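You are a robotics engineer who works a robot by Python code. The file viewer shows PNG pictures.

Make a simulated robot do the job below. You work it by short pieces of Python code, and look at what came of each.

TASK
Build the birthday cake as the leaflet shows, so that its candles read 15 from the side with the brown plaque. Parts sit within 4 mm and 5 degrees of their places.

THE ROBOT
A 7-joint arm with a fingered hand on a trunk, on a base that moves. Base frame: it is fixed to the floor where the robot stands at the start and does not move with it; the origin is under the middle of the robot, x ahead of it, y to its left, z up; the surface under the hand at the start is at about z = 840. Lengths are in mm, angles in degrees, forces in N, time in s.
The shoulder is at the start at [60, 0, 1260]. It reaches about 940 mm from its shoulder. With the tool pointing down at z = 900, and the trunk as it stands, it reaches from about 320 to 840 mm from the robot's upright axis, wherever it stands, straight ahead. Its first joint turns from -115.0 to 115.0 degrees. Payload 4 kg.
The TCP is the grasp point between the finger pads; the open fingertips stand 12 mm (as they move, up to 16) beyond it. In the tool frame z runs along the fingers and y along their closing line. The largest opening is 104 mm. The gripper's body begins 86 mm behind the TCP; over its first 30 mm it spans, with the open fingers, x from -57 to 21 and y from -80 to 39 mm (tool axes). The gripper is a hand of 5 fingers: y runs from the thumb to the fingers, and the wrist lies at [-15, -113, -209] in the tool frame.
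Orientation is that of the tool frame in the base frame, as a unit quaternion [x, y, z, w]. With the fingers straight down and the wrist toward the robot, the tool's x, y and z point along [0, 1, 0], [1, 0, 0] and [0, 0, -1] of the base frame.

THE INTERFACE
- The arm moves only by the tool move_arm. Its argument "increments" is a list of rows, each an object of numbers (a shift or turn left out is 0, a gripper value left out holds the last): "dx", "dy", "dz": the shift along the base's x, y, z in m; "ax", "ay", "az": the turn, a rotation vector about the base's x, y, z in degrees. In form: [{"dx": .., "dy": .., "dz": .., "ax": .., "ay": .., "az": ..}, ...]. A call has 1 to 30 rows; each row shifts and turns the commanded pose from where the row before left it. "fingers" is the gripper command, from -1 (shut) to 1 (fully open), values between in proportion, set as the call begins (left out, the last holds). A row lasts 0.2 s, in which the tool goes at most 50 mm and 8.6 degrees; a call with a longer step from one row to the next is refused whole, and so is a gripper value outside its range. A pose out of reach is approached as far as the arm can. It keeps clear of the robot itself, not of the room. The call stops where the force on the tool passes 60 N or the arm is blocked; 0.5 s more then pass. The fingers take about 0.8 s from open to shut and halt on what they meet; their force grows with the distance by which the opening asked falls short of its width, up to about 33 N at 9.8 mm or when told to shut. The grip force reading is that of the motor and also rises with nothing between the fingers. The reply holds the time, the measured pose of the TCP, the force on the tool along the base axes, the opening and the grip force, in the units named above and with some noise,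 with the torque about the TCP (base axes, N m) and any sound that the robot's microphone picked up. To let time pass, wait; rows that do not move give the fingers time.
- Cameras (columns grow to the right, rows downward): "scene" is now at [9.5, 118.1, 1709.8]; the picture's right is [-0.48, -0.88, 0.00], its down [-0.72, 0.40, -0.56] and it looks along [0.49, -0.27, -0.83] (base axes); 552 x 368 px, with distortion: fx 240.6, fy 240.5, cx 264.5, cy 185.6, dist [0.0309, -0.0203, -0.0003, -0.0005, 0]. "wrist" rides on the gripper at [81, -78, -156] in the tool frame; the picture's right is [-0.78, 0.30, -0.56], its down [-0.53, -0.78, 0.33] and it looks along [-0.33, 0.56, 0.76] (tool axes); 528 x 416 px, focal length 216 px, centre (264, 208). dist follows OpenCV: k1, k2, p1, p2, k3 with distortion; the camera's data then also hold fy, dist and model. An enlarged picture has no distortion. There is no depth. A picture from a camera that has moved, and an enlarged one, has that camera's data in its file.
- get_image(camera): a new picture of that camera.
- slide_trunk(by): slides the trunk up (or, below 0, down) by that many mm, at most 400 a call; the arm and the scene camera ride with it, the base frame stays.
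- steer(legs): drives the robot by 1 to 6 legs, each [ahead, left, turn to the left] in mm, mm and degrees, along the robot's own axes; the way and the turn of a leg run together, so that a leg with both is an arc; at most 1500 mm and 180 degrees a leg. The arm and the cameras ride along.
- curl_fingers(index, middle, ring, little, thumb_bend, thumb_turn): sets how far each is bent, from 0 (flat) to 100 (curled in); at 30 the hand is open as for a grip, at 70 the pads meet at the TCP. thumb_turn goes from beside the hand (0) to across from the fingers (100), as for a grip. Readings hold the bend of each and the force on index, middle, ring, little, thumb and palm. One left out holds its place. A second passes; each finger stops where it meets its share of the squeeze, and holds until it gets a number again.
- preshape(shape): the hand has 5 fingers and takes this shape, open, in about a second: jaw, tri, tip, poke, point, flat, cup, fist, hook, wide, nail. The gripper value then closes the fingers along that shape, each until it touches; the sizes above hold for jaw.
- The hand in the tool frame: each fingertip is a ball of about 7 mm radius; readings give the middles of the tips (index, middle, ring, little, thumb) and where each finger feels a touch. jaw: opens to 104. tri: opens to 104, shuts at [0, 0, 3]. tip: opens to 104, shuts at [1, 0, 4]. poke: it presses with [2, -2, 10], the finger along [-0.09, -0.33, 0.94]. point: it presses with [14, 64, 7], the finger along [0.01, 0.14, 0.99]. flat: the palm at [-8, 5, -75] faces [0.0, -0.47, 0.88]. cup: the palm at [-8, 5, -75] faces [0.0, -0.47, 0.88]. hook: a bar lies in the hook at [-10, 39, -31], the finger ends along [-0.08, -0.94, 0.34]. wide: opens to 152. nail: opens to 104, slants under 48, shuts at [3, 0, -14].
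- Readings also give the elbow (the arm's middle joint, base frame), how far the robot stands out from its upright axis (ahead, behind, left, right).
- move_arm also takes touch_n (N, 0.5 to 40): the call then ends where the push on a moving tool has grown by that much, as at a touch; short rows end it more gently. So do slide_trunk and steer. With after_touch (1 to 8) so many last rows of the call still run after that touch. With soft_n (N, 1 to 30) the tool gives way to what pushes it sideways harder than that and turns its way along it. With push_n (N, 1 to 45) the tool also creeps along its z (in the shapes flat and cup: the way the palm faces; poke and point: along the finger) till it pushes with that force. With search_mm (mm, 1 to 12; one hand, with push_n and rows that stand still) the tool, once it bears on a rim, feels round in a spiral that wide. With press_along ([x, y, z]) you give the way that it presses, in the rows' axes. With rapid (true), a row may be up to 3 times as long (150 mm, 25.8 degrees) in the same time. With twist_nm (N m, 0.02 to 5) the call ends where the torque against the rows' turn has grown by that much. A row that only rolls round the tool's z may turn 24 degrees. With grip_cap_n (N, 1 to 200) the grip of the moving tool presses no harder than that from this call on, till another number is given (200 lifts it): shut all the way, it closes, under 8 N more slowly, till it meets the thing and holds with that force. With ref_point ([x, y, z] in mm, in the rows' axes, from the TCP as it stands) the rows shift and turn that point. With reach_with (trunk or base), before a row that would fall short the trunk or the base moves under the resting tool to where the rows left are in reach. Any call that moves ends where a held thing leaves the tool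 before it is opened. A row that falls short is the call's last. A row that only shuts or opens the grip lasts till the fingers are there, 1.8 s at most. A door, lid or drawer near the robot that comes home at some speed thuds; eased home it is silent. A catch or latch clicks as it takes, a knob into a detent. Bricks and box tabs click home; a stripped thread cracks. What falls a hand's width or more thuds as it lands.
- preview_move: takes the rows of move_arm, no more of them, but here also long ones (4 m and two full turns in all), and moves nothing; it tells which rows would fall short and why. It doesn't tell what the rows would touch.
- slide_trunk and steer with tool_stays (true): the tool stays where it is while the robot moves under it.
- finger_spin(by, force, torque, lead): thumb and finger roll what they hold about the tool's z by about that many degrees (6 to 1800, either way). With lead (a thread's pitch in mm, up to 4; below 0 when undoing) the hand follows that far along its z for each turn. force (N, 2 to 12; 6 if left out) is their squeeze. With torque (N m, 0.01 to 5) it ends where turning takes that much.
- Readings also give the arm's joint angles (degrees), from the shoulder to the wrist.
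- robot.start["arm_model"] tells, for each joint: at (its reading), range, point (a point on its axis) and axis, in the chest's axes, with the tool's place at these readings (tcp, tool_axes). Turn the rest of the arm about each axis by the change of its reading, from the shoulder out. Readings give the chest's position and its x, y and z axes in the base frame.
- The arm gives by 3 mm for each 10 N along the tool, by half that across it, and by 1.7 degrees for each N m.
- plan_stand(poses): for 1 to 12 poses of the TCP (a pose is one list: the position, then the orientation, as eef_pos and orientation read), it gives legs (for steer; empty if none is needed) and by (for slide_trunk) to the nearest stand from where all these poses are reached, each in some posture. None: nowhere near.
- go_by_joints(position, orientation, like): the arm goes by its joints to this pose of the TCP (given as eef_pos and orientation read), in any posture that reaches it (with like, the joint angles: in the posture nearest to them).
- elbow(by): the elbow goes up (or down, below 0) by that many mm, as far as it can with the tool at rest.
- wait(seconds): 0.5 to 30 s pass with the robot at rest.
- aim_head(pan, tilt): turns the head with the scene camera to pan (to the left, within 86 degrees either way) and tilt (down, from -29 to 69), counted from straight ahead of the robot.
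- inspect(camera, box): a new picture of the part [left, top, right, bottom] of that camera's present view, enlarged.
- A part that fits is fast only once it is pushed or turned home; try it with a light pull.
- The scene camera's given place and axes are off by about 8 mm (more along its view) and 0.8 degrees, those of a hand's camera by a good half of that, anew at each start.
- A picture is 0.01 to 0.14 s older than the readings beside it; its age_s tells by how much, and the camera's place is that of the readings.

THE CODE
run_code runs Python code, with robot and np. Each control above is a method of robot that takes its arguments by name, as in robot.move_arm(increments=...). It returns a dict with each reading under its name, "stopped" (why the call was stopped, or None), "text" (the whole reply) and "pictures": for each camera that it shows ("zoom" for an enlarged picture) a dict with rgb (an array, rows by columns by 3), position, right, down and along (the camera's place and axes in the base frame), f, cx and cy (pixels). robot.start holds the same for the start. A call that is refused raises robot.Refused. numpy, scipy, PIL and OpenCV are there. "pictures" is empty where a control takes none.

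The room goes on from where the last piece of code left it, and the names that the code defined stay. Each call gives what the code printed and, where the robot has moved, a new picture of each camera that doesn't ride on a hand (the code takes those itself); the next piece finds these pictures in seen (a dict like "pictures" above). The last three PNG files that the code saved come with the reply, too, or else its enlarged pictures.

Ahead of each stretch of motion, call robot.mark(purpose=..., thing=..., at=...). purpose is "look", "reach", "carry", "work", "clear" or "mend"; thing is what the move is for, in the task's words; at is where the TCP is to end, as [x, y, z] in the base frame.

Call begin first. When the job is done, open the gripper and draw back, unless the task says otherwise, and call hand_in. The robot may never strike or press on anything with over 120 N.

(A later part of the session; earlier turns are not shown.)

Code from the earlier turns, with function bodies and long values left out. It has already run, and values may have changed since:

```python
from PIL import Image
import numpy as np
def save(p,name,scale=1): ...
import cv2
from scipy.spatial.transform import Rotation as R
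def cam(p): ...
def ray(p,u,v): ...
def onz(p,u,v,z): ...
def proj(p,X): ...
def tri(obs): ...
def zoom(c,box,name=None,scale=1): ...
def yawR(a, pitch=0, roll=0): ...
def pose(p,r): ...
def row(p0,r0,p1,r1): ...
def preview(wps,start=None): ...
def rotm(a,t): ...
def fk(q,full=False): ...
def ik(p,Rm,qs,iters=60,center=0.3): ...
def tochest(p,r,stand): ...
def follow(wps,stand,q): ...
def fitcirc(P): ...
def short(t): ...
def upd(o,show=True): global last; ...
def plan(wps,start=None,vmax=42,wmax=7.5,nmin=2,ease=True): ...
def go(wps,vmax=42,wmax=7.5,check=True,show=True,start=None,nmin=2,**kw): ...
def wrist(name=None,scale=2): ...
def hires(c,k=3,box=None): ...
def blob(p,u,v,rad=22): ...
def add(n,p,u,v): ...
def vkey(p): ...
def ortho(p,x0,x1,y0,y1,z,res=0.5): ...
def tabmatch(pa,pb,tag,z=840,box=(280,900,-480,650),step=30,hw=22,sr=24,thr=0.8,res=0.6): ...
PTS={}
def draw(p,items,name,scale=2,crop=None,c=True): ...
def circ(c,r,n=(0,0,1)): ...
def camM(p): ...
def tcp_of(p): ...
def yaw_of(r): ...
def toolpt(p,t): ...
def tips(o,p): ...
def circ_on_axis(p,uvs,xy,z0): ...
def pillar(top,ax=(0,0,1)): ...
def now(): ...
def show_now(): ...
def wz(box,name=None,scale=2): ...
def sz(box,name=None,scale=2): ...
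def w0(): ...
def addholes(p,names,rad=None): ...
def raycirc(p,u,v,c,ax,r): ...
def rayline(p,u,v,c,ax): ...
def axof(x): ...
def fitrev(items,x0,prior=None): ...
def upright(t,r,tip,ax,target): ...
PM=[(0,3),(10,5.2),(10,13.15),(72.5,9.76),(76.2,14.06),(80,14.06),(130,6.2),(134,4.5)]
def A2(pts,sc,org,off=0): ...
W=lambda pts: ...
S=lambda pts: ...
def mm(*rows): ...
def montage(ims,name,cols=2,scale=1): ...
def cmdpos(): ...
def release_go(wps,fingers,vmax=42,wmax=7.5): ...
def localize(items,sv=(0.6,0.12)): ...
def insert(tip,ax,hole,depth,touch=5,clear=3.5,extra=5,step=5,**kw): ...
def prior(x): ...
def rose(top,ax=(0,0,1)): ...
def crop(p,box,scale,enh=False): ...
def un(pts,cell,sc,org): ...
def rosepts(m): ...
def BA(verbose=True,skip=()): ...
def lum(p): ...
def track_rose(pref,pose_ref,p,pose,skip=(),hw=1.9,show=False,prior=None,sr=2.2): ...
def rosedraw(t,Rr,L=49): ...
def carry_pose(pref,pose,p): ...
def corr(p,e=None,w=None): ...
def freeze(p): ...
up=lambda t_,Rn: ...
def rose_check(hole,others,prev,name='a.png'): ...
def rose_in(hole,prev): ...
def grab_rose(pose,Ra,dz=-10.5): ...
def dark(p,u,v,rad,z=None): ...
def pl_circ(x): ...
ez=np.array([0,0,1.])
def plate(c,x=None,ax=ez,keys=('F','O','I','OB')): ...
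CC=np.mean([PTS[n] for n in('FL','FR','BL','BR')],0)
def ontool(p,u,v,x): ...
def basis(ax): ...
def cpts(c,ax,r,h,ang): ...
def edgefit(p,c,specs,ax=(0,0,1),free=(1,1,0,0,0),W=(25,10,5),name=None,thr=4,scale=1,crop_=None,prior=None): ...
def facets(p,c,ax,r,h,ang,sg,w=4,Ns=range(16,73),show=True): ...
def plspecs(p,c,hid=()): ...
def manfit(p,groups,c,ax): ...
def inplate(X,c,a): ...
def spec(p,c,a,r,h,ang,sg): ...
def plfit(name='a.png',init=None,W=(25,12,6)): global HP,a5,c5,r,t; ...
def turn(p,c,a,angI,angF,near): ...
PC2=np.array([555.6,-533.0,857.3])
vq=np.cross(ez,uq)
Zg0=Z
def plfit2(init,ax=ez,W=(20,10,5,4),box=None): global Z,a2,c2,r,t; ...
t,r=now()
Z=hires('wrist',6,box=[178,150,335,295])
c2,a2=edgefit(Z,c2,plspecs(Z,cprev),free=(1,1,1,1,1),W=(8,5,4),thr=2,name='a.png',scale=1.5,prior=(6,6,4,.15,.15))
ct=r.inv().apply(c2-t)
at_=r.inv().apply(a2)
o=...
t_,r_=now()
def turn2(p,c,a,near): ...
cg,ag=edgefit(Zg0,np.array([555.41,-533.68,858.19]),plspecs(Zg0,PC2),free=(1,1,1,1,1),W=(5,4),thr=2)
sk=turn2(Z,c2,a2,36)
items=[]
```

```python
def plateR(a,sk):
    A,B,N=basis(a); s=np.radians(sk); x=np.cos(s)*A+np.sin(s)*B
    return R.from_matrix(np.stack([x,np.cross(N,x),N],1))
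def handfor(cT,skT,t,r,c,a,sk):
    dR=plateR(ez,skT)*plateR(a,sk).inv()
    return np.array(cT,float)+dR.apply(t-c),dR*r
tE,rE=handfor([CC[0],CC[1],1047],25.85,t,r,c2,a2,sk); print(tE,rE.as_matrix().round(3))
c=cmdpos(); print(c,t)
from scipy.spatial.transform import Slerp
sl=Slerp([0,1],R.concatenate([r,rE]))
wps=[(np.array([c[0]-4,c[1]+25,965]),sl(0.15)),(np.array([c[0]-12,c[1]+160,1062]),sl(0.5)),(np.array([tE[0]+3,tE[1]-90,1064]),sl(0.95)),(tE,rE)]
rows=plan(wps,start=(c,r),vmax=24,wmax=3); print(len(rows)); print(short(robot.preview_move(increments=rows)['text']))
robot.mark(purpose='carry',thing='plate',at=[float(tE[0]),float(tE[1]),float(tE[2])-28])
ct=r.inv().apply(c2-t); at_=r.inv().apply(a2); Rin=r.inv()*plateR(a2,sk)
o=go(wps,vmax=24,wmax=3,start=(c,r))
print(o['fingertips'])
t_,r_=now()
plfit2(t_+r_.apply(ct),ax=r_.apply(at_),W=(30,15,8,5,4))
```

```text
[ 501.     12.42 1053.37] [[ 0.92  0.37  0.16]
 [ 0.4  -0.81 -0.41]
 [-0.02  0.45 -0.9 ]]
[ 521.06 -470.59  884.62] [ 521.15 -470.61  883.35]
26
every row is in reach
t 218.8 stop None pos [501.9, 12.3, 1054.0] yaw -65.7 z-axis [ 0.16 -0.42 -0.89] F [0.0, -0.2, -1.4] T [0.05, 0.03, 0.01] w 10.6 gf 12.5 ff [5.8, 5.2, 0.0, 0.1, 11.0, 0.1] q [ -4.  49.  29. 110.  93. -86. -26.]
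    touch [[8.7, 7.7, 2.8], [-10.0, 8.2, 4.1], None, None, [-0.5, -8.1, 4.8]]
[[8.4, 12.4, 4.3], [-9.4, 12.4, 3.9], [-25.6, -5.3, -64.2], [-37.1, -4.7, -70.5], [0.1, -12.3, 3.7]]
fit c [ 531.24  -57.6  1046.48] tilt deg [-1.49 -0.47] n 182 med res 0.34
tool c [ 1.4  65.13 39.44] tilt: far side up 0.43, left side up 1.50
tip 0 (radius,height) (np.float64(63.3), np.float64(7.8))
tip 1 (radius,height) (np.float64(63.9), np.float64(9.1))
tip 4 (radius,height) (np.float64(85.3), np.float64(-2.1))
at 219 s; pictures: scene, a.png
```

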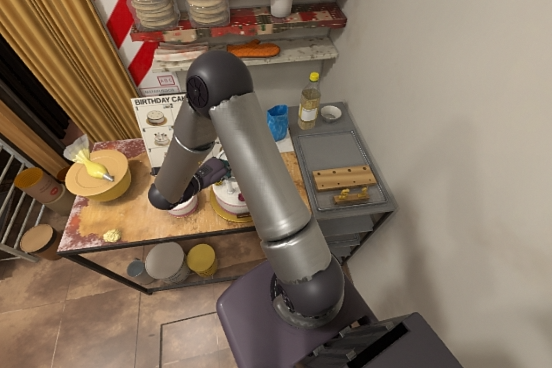

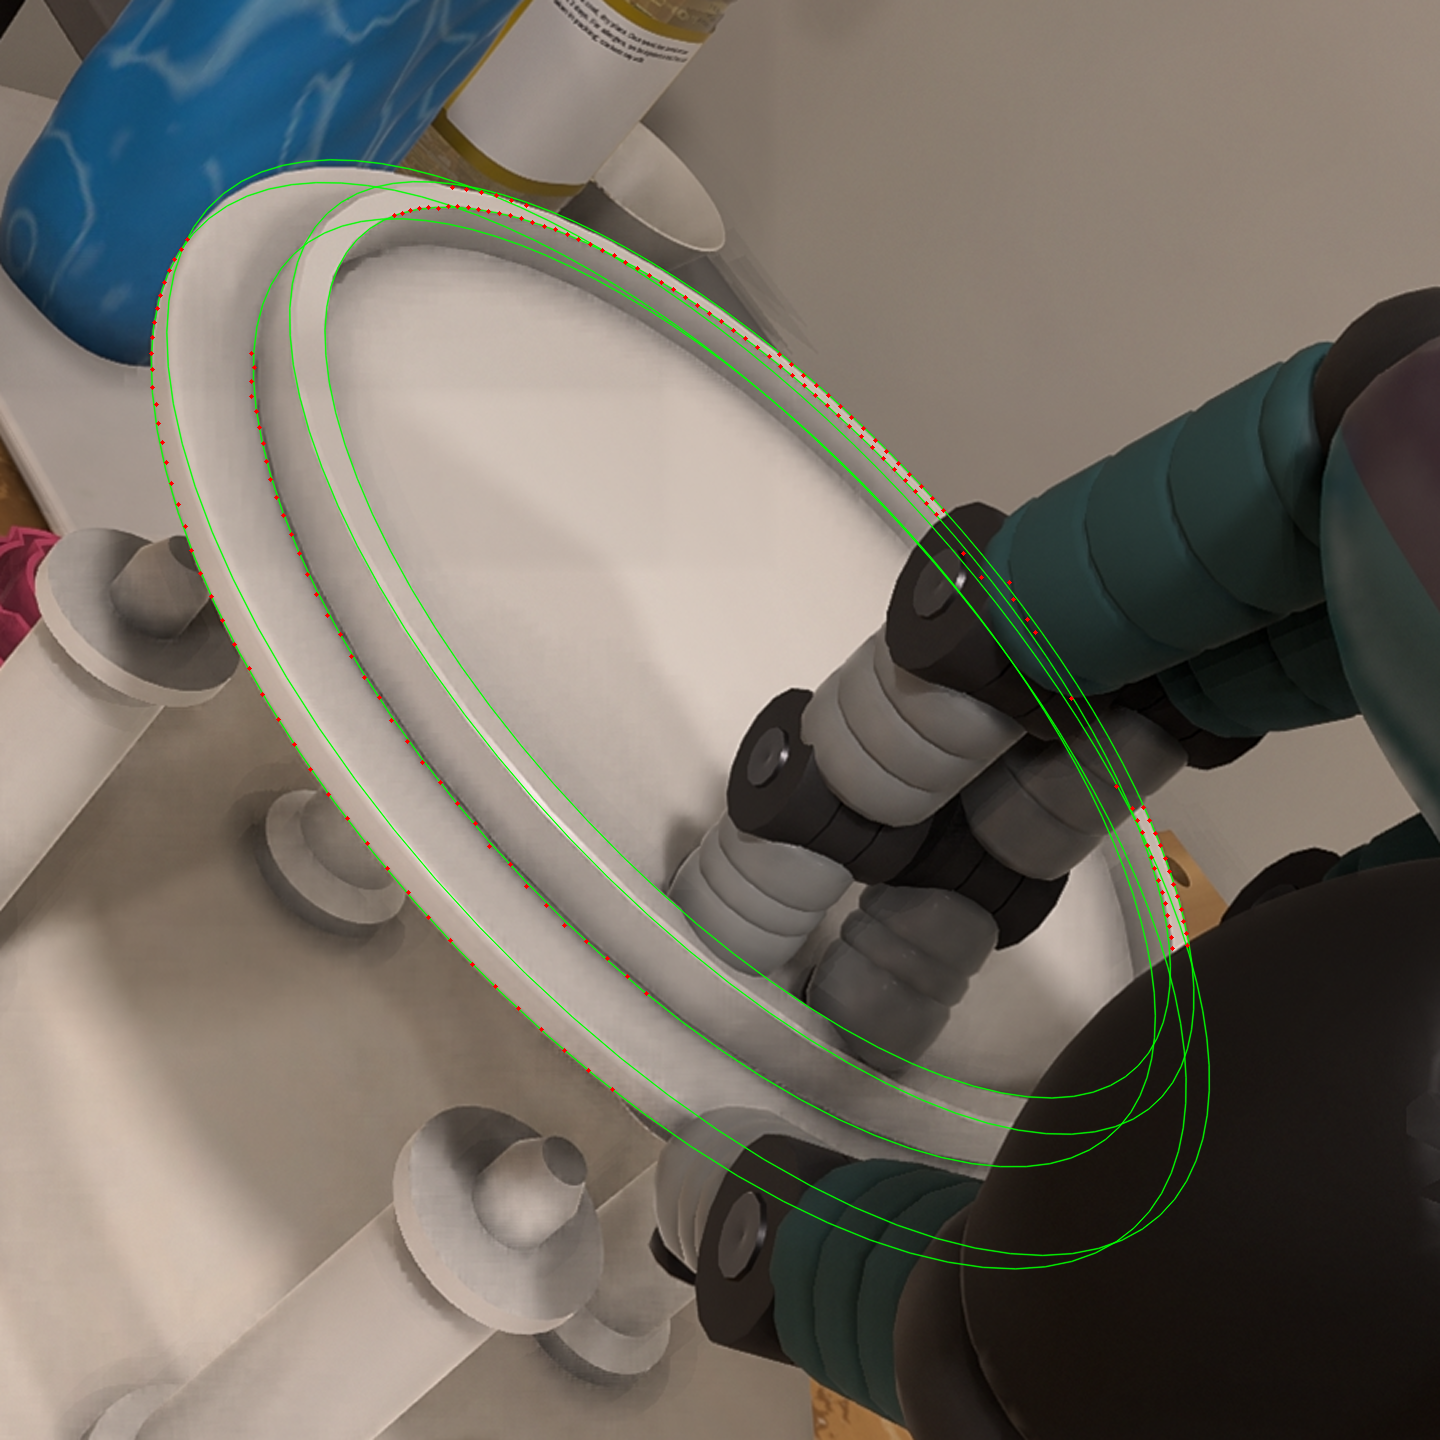

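```python
print({k:np.round(v,1).tolist() for k,v in PTS.items() if k in('FL','FR','BL','BR','rF','rB','rL','rR')})
sk=turn2(Z,c2,a2,26)
ZP=hires('wrist',6,box=[140,170,300,330])
save(ZP,'b.png',1.6)
```

```text
{'FL': [506.1, -3.8, 933.9], 'BR': [557.9, -110.8, 933.9], 'FR': [478.6, -83.2, 933.9], 'BL': [585.5, -31.4, 933.9], 'rF': [450.8, -29.1, 933.9], 'rR': [503.9, -138.6, 933.9], 'rB': [613.3, -85.6, 933.9], 'rL': [560.3, 24.0, 933.9]}
amp 0.080 0.035 pf -1.80 candidates [[0.32, 26.0], [1.93, 17.0], [2.57, 35.0]]
at 219 s; pictures: b.png
```

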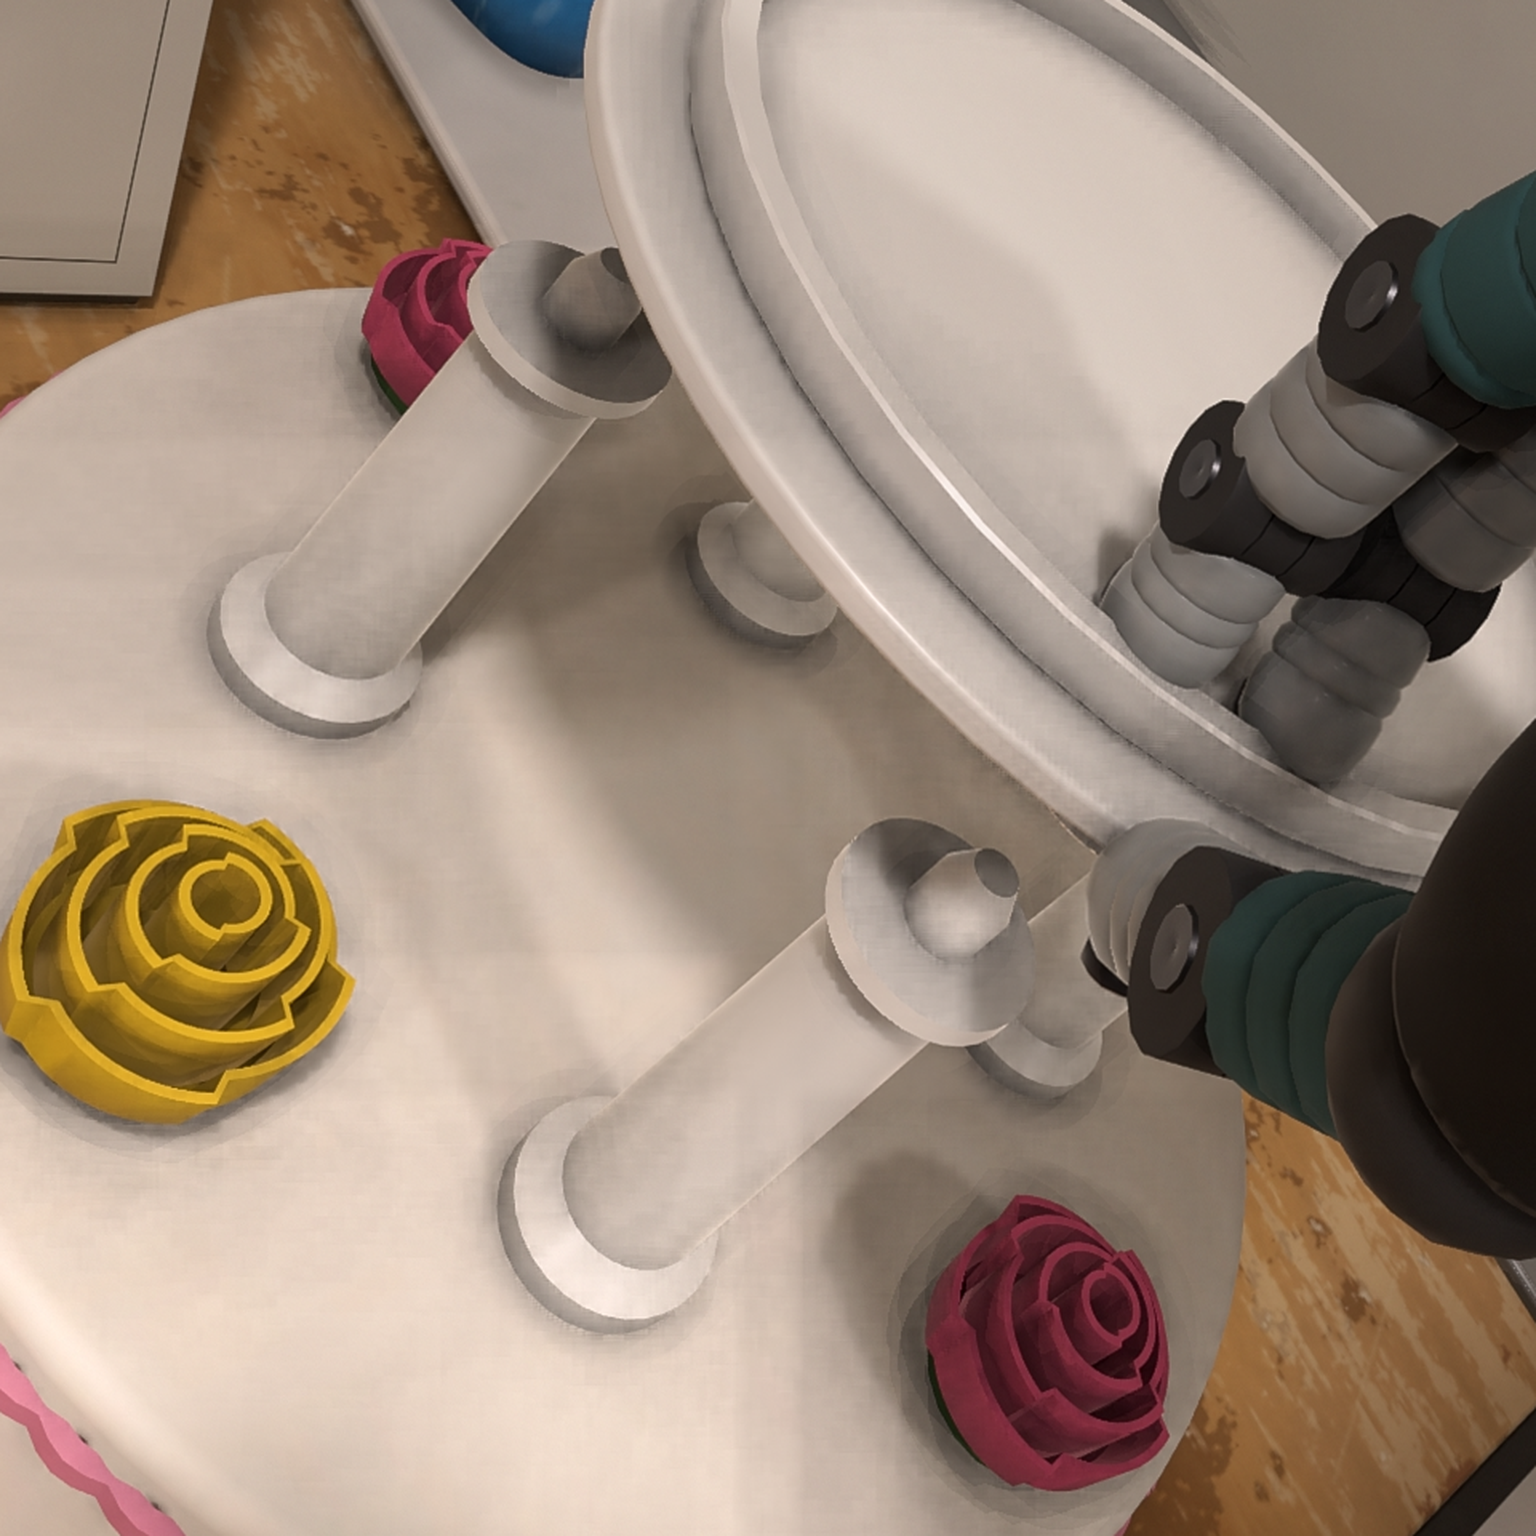

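```python
print(PM)
items=[]
for k in ('FL','FR','BL','BR'): items+=pillar(np.r_[PTS[k][:2],1015])
draw(ZP,items,'a.png',scale=1.6);
```

```text
[(0, 3), (10, 5.2), (10, 13.15), (72.5, 9.76), (76.2, 14.06), (80, 14.06), (130, 6.2), (134, 4.5)]
at 219 s; pictures: a.png
```

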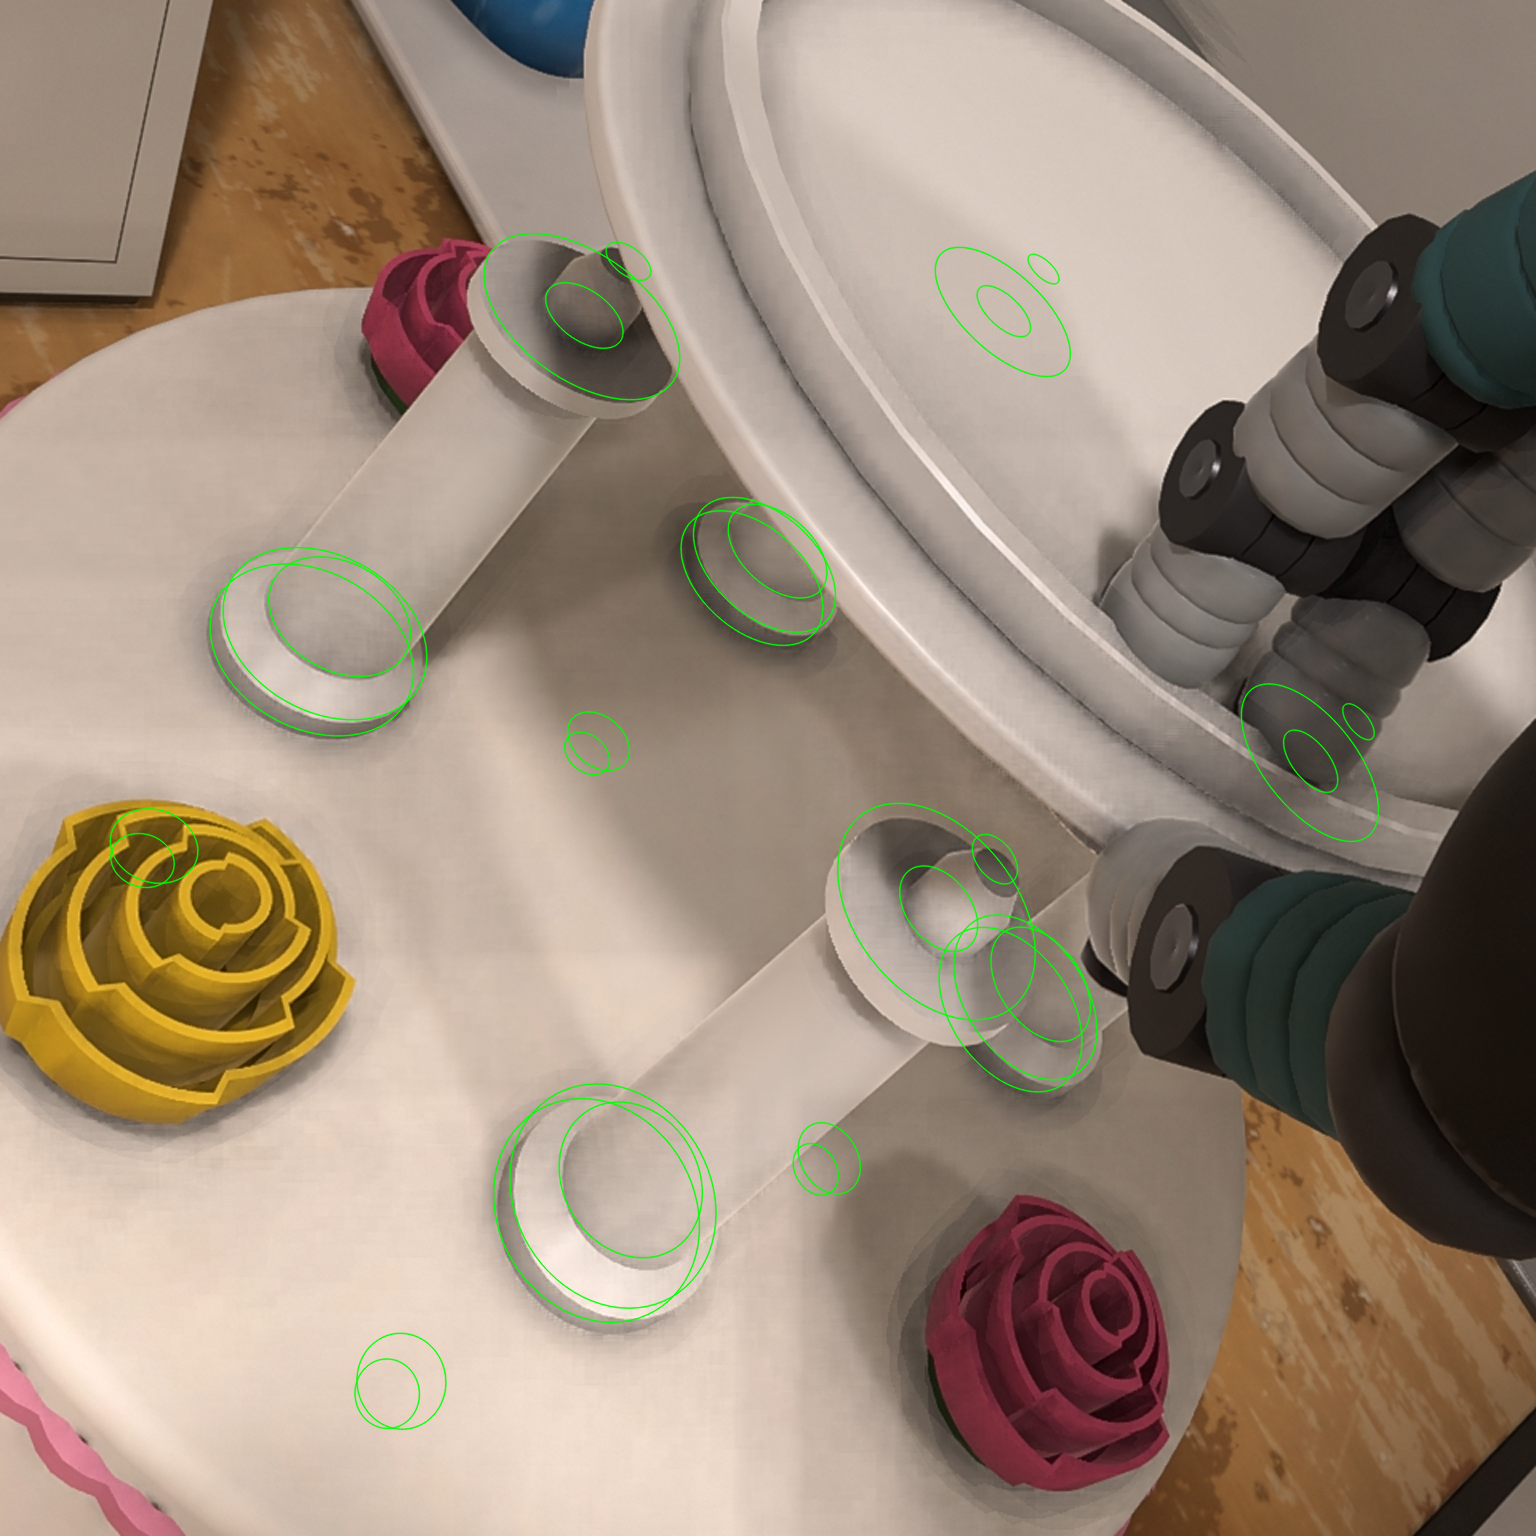

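```python
def pilfit(p,keys=('FL','BL'),feet=('FL','BL','FR','BR'),name='a.png',dz=0.0):
    q=corr(p); out={}; it=[]
    for k in keys:
        c0_=np.r_[PTS[k][:2],1005+dz]; az=np.degrees(np.arctan2(*(q['position']-c0_)[1::-1]))
        c_,_=edgefit(p,c0_,[(13.15,0,np.arange(-180,180,6.)+az,0)],W=(12,6,3),thr=1.5); out[k]=c_; it+=[(circ(c_,13.15),),(circ(c_+[0,0,10],3),)]
        print(k,'cap off',(c_-c0_)[:2])
    for k in feet:
        c0_=np.r_[PTS[k][:2],938.8+dz]; az=np.degrees(np.arctan2(*(q['position']-c0_)[1::-1]))
        c_,_=edgefit(p,c0_,[(14.06,0,np.arange(-95,95,5.)+az,1)],W=(10,5,3),thr=1.5); out[k+'f']=c_; it+=[(circ(c_,14.06),)]
        print(k,'foot off',(c_-c0_)[:2])
    draw(p,it,name,scale=1.6); return out
PF=pilfit(ZP)
print('pin top FL by hand',onz(corr(ZP),996/1.6,873/1.6,1015)-PTS['FL'])
print('plate',c2,a2,sk)
```

```text
fit c [ 504.7    -2.41 1005.  ] tilt deg [0. 0.] n 36 med res 0.53
FL cap off [-1.42  1.4 ]
fit c [ 585.38  -30.24 1005.  ] tilt deg [0. 0.] n 50 med res 0.82
BL cap off [-0.13  1.16]
fit c [504.87  -3.18 938.8 ] tilt deg [0. 0.] n 38 med res 0.27
FL foot off [-1.25  0.62]
fit c [585.36 -30.69 938.8 ] tilt deg [0. 0.] n 38 med res 0.23
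BL foot off [-0.15  0.7 ]
fit c [477.22 -83.14 938.8 ] tilt deg [0. 0.] n 19 med res 0.06
FR foot off [-1.34  0.06]
fit c [ 557.02 -110.85  938.8 ] tilt deg [0. 0.] n 38 med res 0.20
BR foot off [-0.92 -0.07]
pin top FL by hand [-1.02  1.5  81.14]
plate [ 531.24  -57.6  1046.48] [-0.03 -0.01  1.  ] 26.00318324102353
at 219 s; pictures: a.png
```

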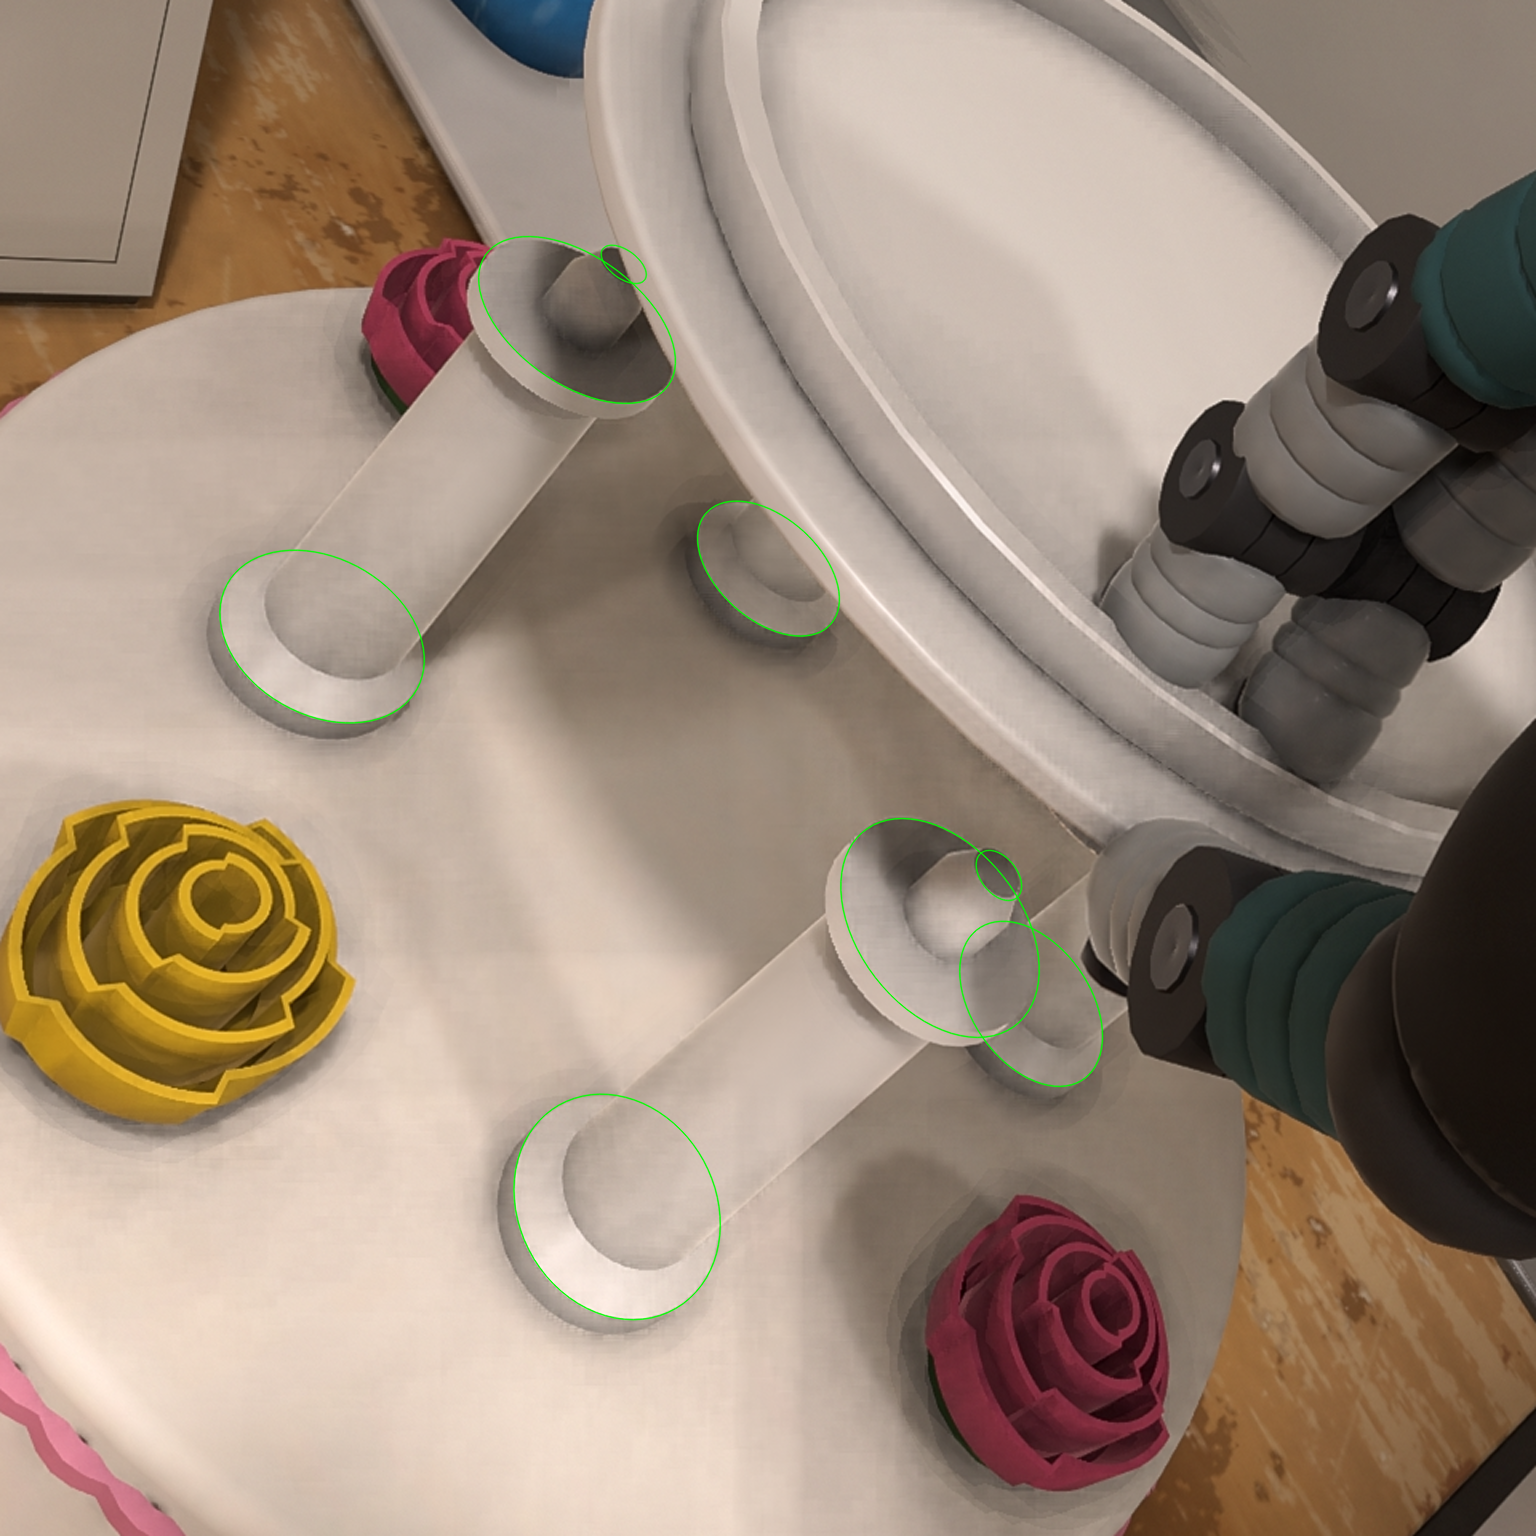

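```python
tE,rE=handfor([531.1,-56.4,1033.5],25.85,t,r,c2,a2,sk); print(tE-t)
ct=r.inv().apply(c2-t); at_=r.inv().apply(a2)
o=go([(tE,rE)],vmax=5,wmax=0.6,start=(t,r))
t_,r_=now()
plfit2(t_+r_.apply(ct),ax=r_.apply(at_),W=(20,10,5,4))
sk=turn2(Z,c2,a2,26)
ZP=hires('wrist',6,box=[140,170,300,330]); PF=pilfit(ZP,name='b.png',feet=('FL','BL','BR'))
print('plate',c2,np.degrees(a2[:2]))
```

```text
[  0.22   1.34 -12.72]
t 220.5 stop None pos [502.5, 14.0, 1039.6] yaw -64.9 z-axis [ 0.14 -0.43 -0.89] F [0.2, -0.5, -1.2] T [0.02, 0.01, -0.02] w 10.9 gf 12.3 ff [5.8, 5.3, 0.0, 0.0, 11.0, 0.0] q [ -4.  52.  30. 109.  92. -87. -26.]
    touch [[9.9, 8.4, 2.3], [-9.3, 7.8, 3.8], None, None, [0.2, -8.6, 5.4]]
fit c [ 533.79  -56.28 1034.14] tilt deg [-0.75 -0.01] n 178 med res 0.43
tool c [ 2.37 65.07 38.93] tilt: far side up 0.40, left side up 0.63
tip 0 (radius,height) (np.float64(63.2), np.float64(7.7))
tip 1 (radius,height) (np.float64(63.7), np.float64(9.1))
tip 4 (radius,height) (np.float64(85.0), np.float64(-2.1))
amp 0.072 0.026 pf -0.76 candidates [[0.72, 26.65], [1.53, 17.65], [2.66, 35.65]]
fit c [ 506.08   -3.3  1005.  ] tilt deg [0. 0.] n 43 med res 0.54
FL cap off [-0.04  0.5 ]
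fit c [ 586.45  -30.69 1005.  ] tilt deg [0. 0.] n 36 med res 0.47
BL cap off [0.94 0.71]
fit c [506.18  -3.54 938.8 ] tilt deg [0. 0.] n 38 med res 0.24
FL foot off [0.06 0.26]
fit c [586.76 -31.08 938.8 ] tilt deg [0. 0.] n 38 med res 0.26
BL foot off [1.25 0.31]
fit c [ 558.32 -111.16  938.8 ] tilt deg [0. 0.] n 26 med res 0.05
BR foot off [ 0.38 -0.38]
plate [ 533.79  -56.28 1034.14] [-0.75 -0.01]
at 220 s; pictures: scene, a.png, b.png
```

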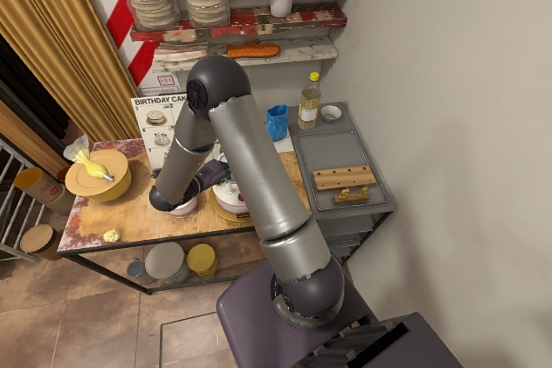

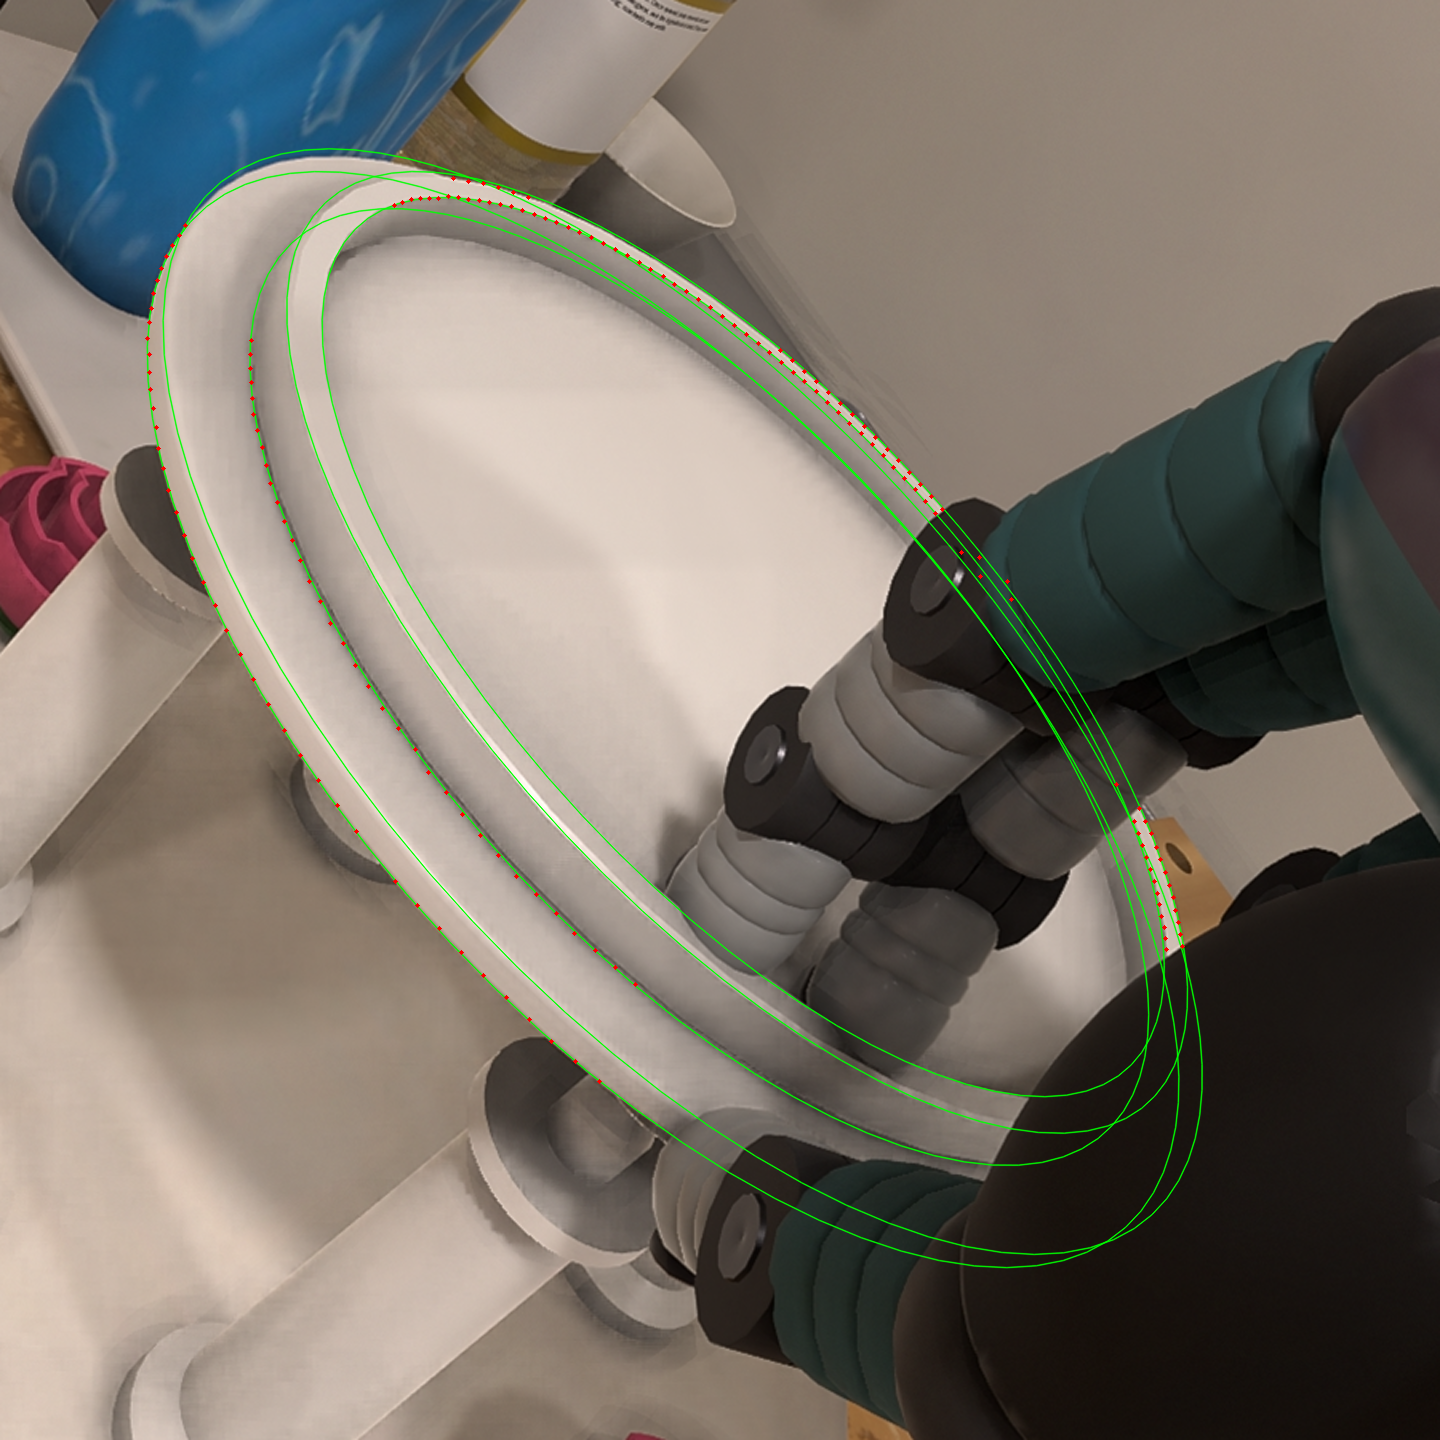

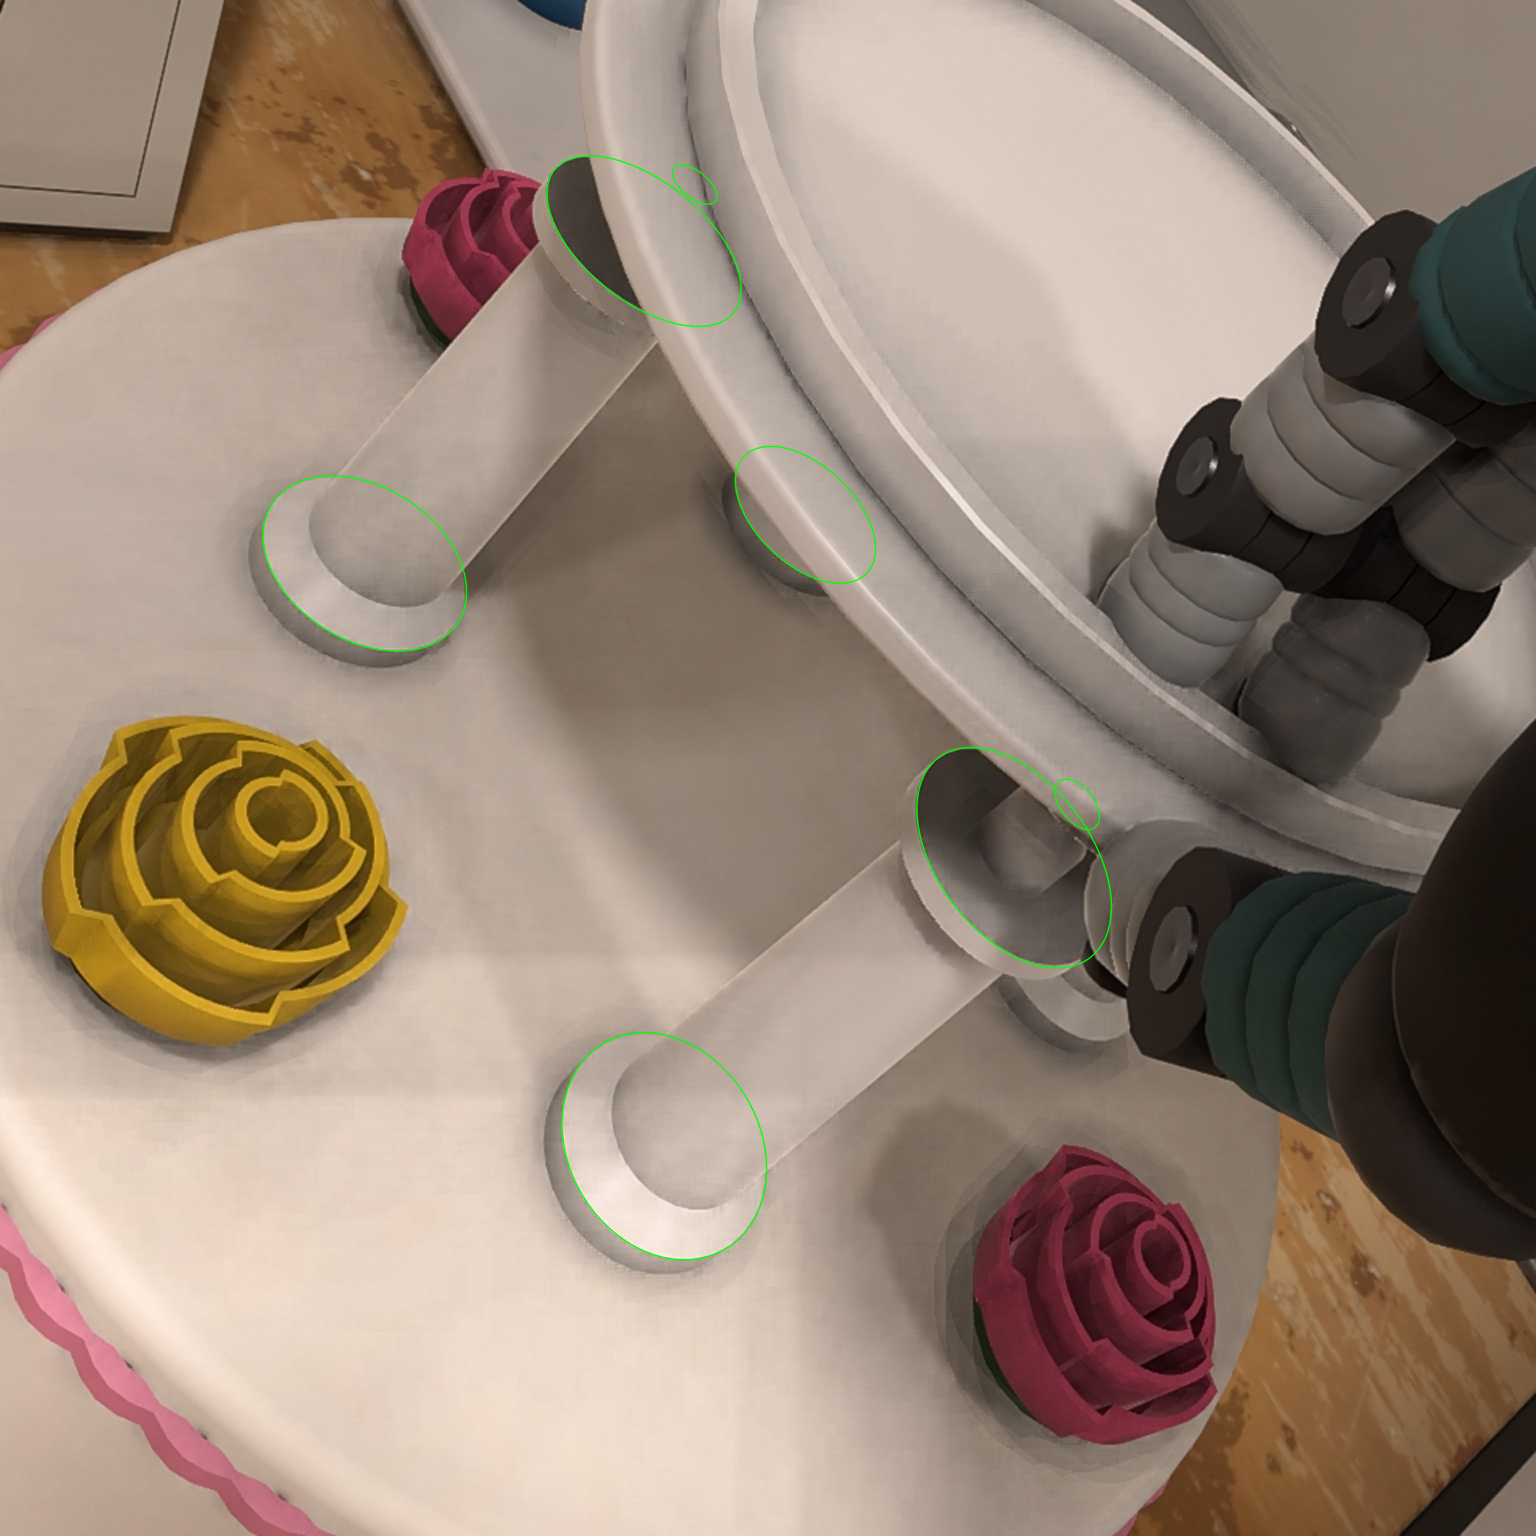

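```python
tE,rE=handfor([532.2,-56.9,1031.5],25.75,t,r,c2,a2,sk-0.2); print(tE-t)
ct=r.inv().apply(c2-t); at_=r.inv().apply(a2)
tm=(t+tE)/2; rm=Slerp([0,1],R.concatenate([r,rE]))(0.5)
rows=[row(t,r,tm,rm),row(tm,rm,tE,rE)]+mm((0,0,-1.5),(0,0,-2.5),(0,0,-2.5))
o=upd(robot.move_arm(increments=rows,touch_n=2.5))
t_,r_=now()
plfit2(t_+r_.apply(ct),ax=r_.apply(at_),W=(20,10,5,4))
sk=turn2(Z,c2,a2,26)
ZP=hires('wrist',6,box=[140,170,300,330]); PF=pilfit(ZP,name='b.png',keys=('FL',),feet=('FL','BL'))
print('plate',c2,np.degrees(a2[:2]))
```

```text
[-0.67 -0.23 -2.24]
t 221.9 stop None pos [500.3, 11.7, 1032.4] yaw -65.5 z-axis [ 0.12 -0.43 -0.9 ] F [0.2, -0.1, -1.4] T [0.06, 0.04, 0.0] w 10.9 gf 11.7 ff [5.7, 5.4, 0.0, 0.1, 10.9, 0.0] q [ -4.  53.  29. 108.  93. -87. -26.]
    touch [[9.9, 7.9, 2.0], [-10.0, 7.4, 3.8], None, None, [0.1, -8.0, 5.1]]
fit c [ 531.75  -57.49 1027.4 ] tilt deg [-0.68  0.03] n 178 med res 0.30
tool c [ 2.91 65.29 38.7 ] tilt: far side up 0.40, left side up 0.55
tip 0 (radius,height) (np.float64(63.3), np.float64(7.6))
tip 1 (radius,height) (np.float64(63.8), np.float64(9.2))
tip 4 (radius,height) (np.float64(85.1), np.float64(-2.0))
amp 0.049 0.040 pf -2.37 candidates [[0.54, 26.29], [1.71, 35.29], [2.79, 17.29]]
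fit c [ 506.11   -4.27 1005.  ] tilt deg [0. 0.] n 34 med res 0.26
FL cap off [-0.01 -0.47]
fit c [506.21  -3.98 938.8 ] tilt deg [0. 0.] n 38 med res 0.02
FL foot off [ 0.09 -0.17]
fit c [587.16 -31.61 938.8 ] tilt deg [0. 0.] n 38 med res 0.04
BL foot off [ 1.65 -0.21]
plate [ 531.75  -57.49 1027.4 ] [-0.68  0.03]
at 222 s; pictures: scene, a.png, b.png
```

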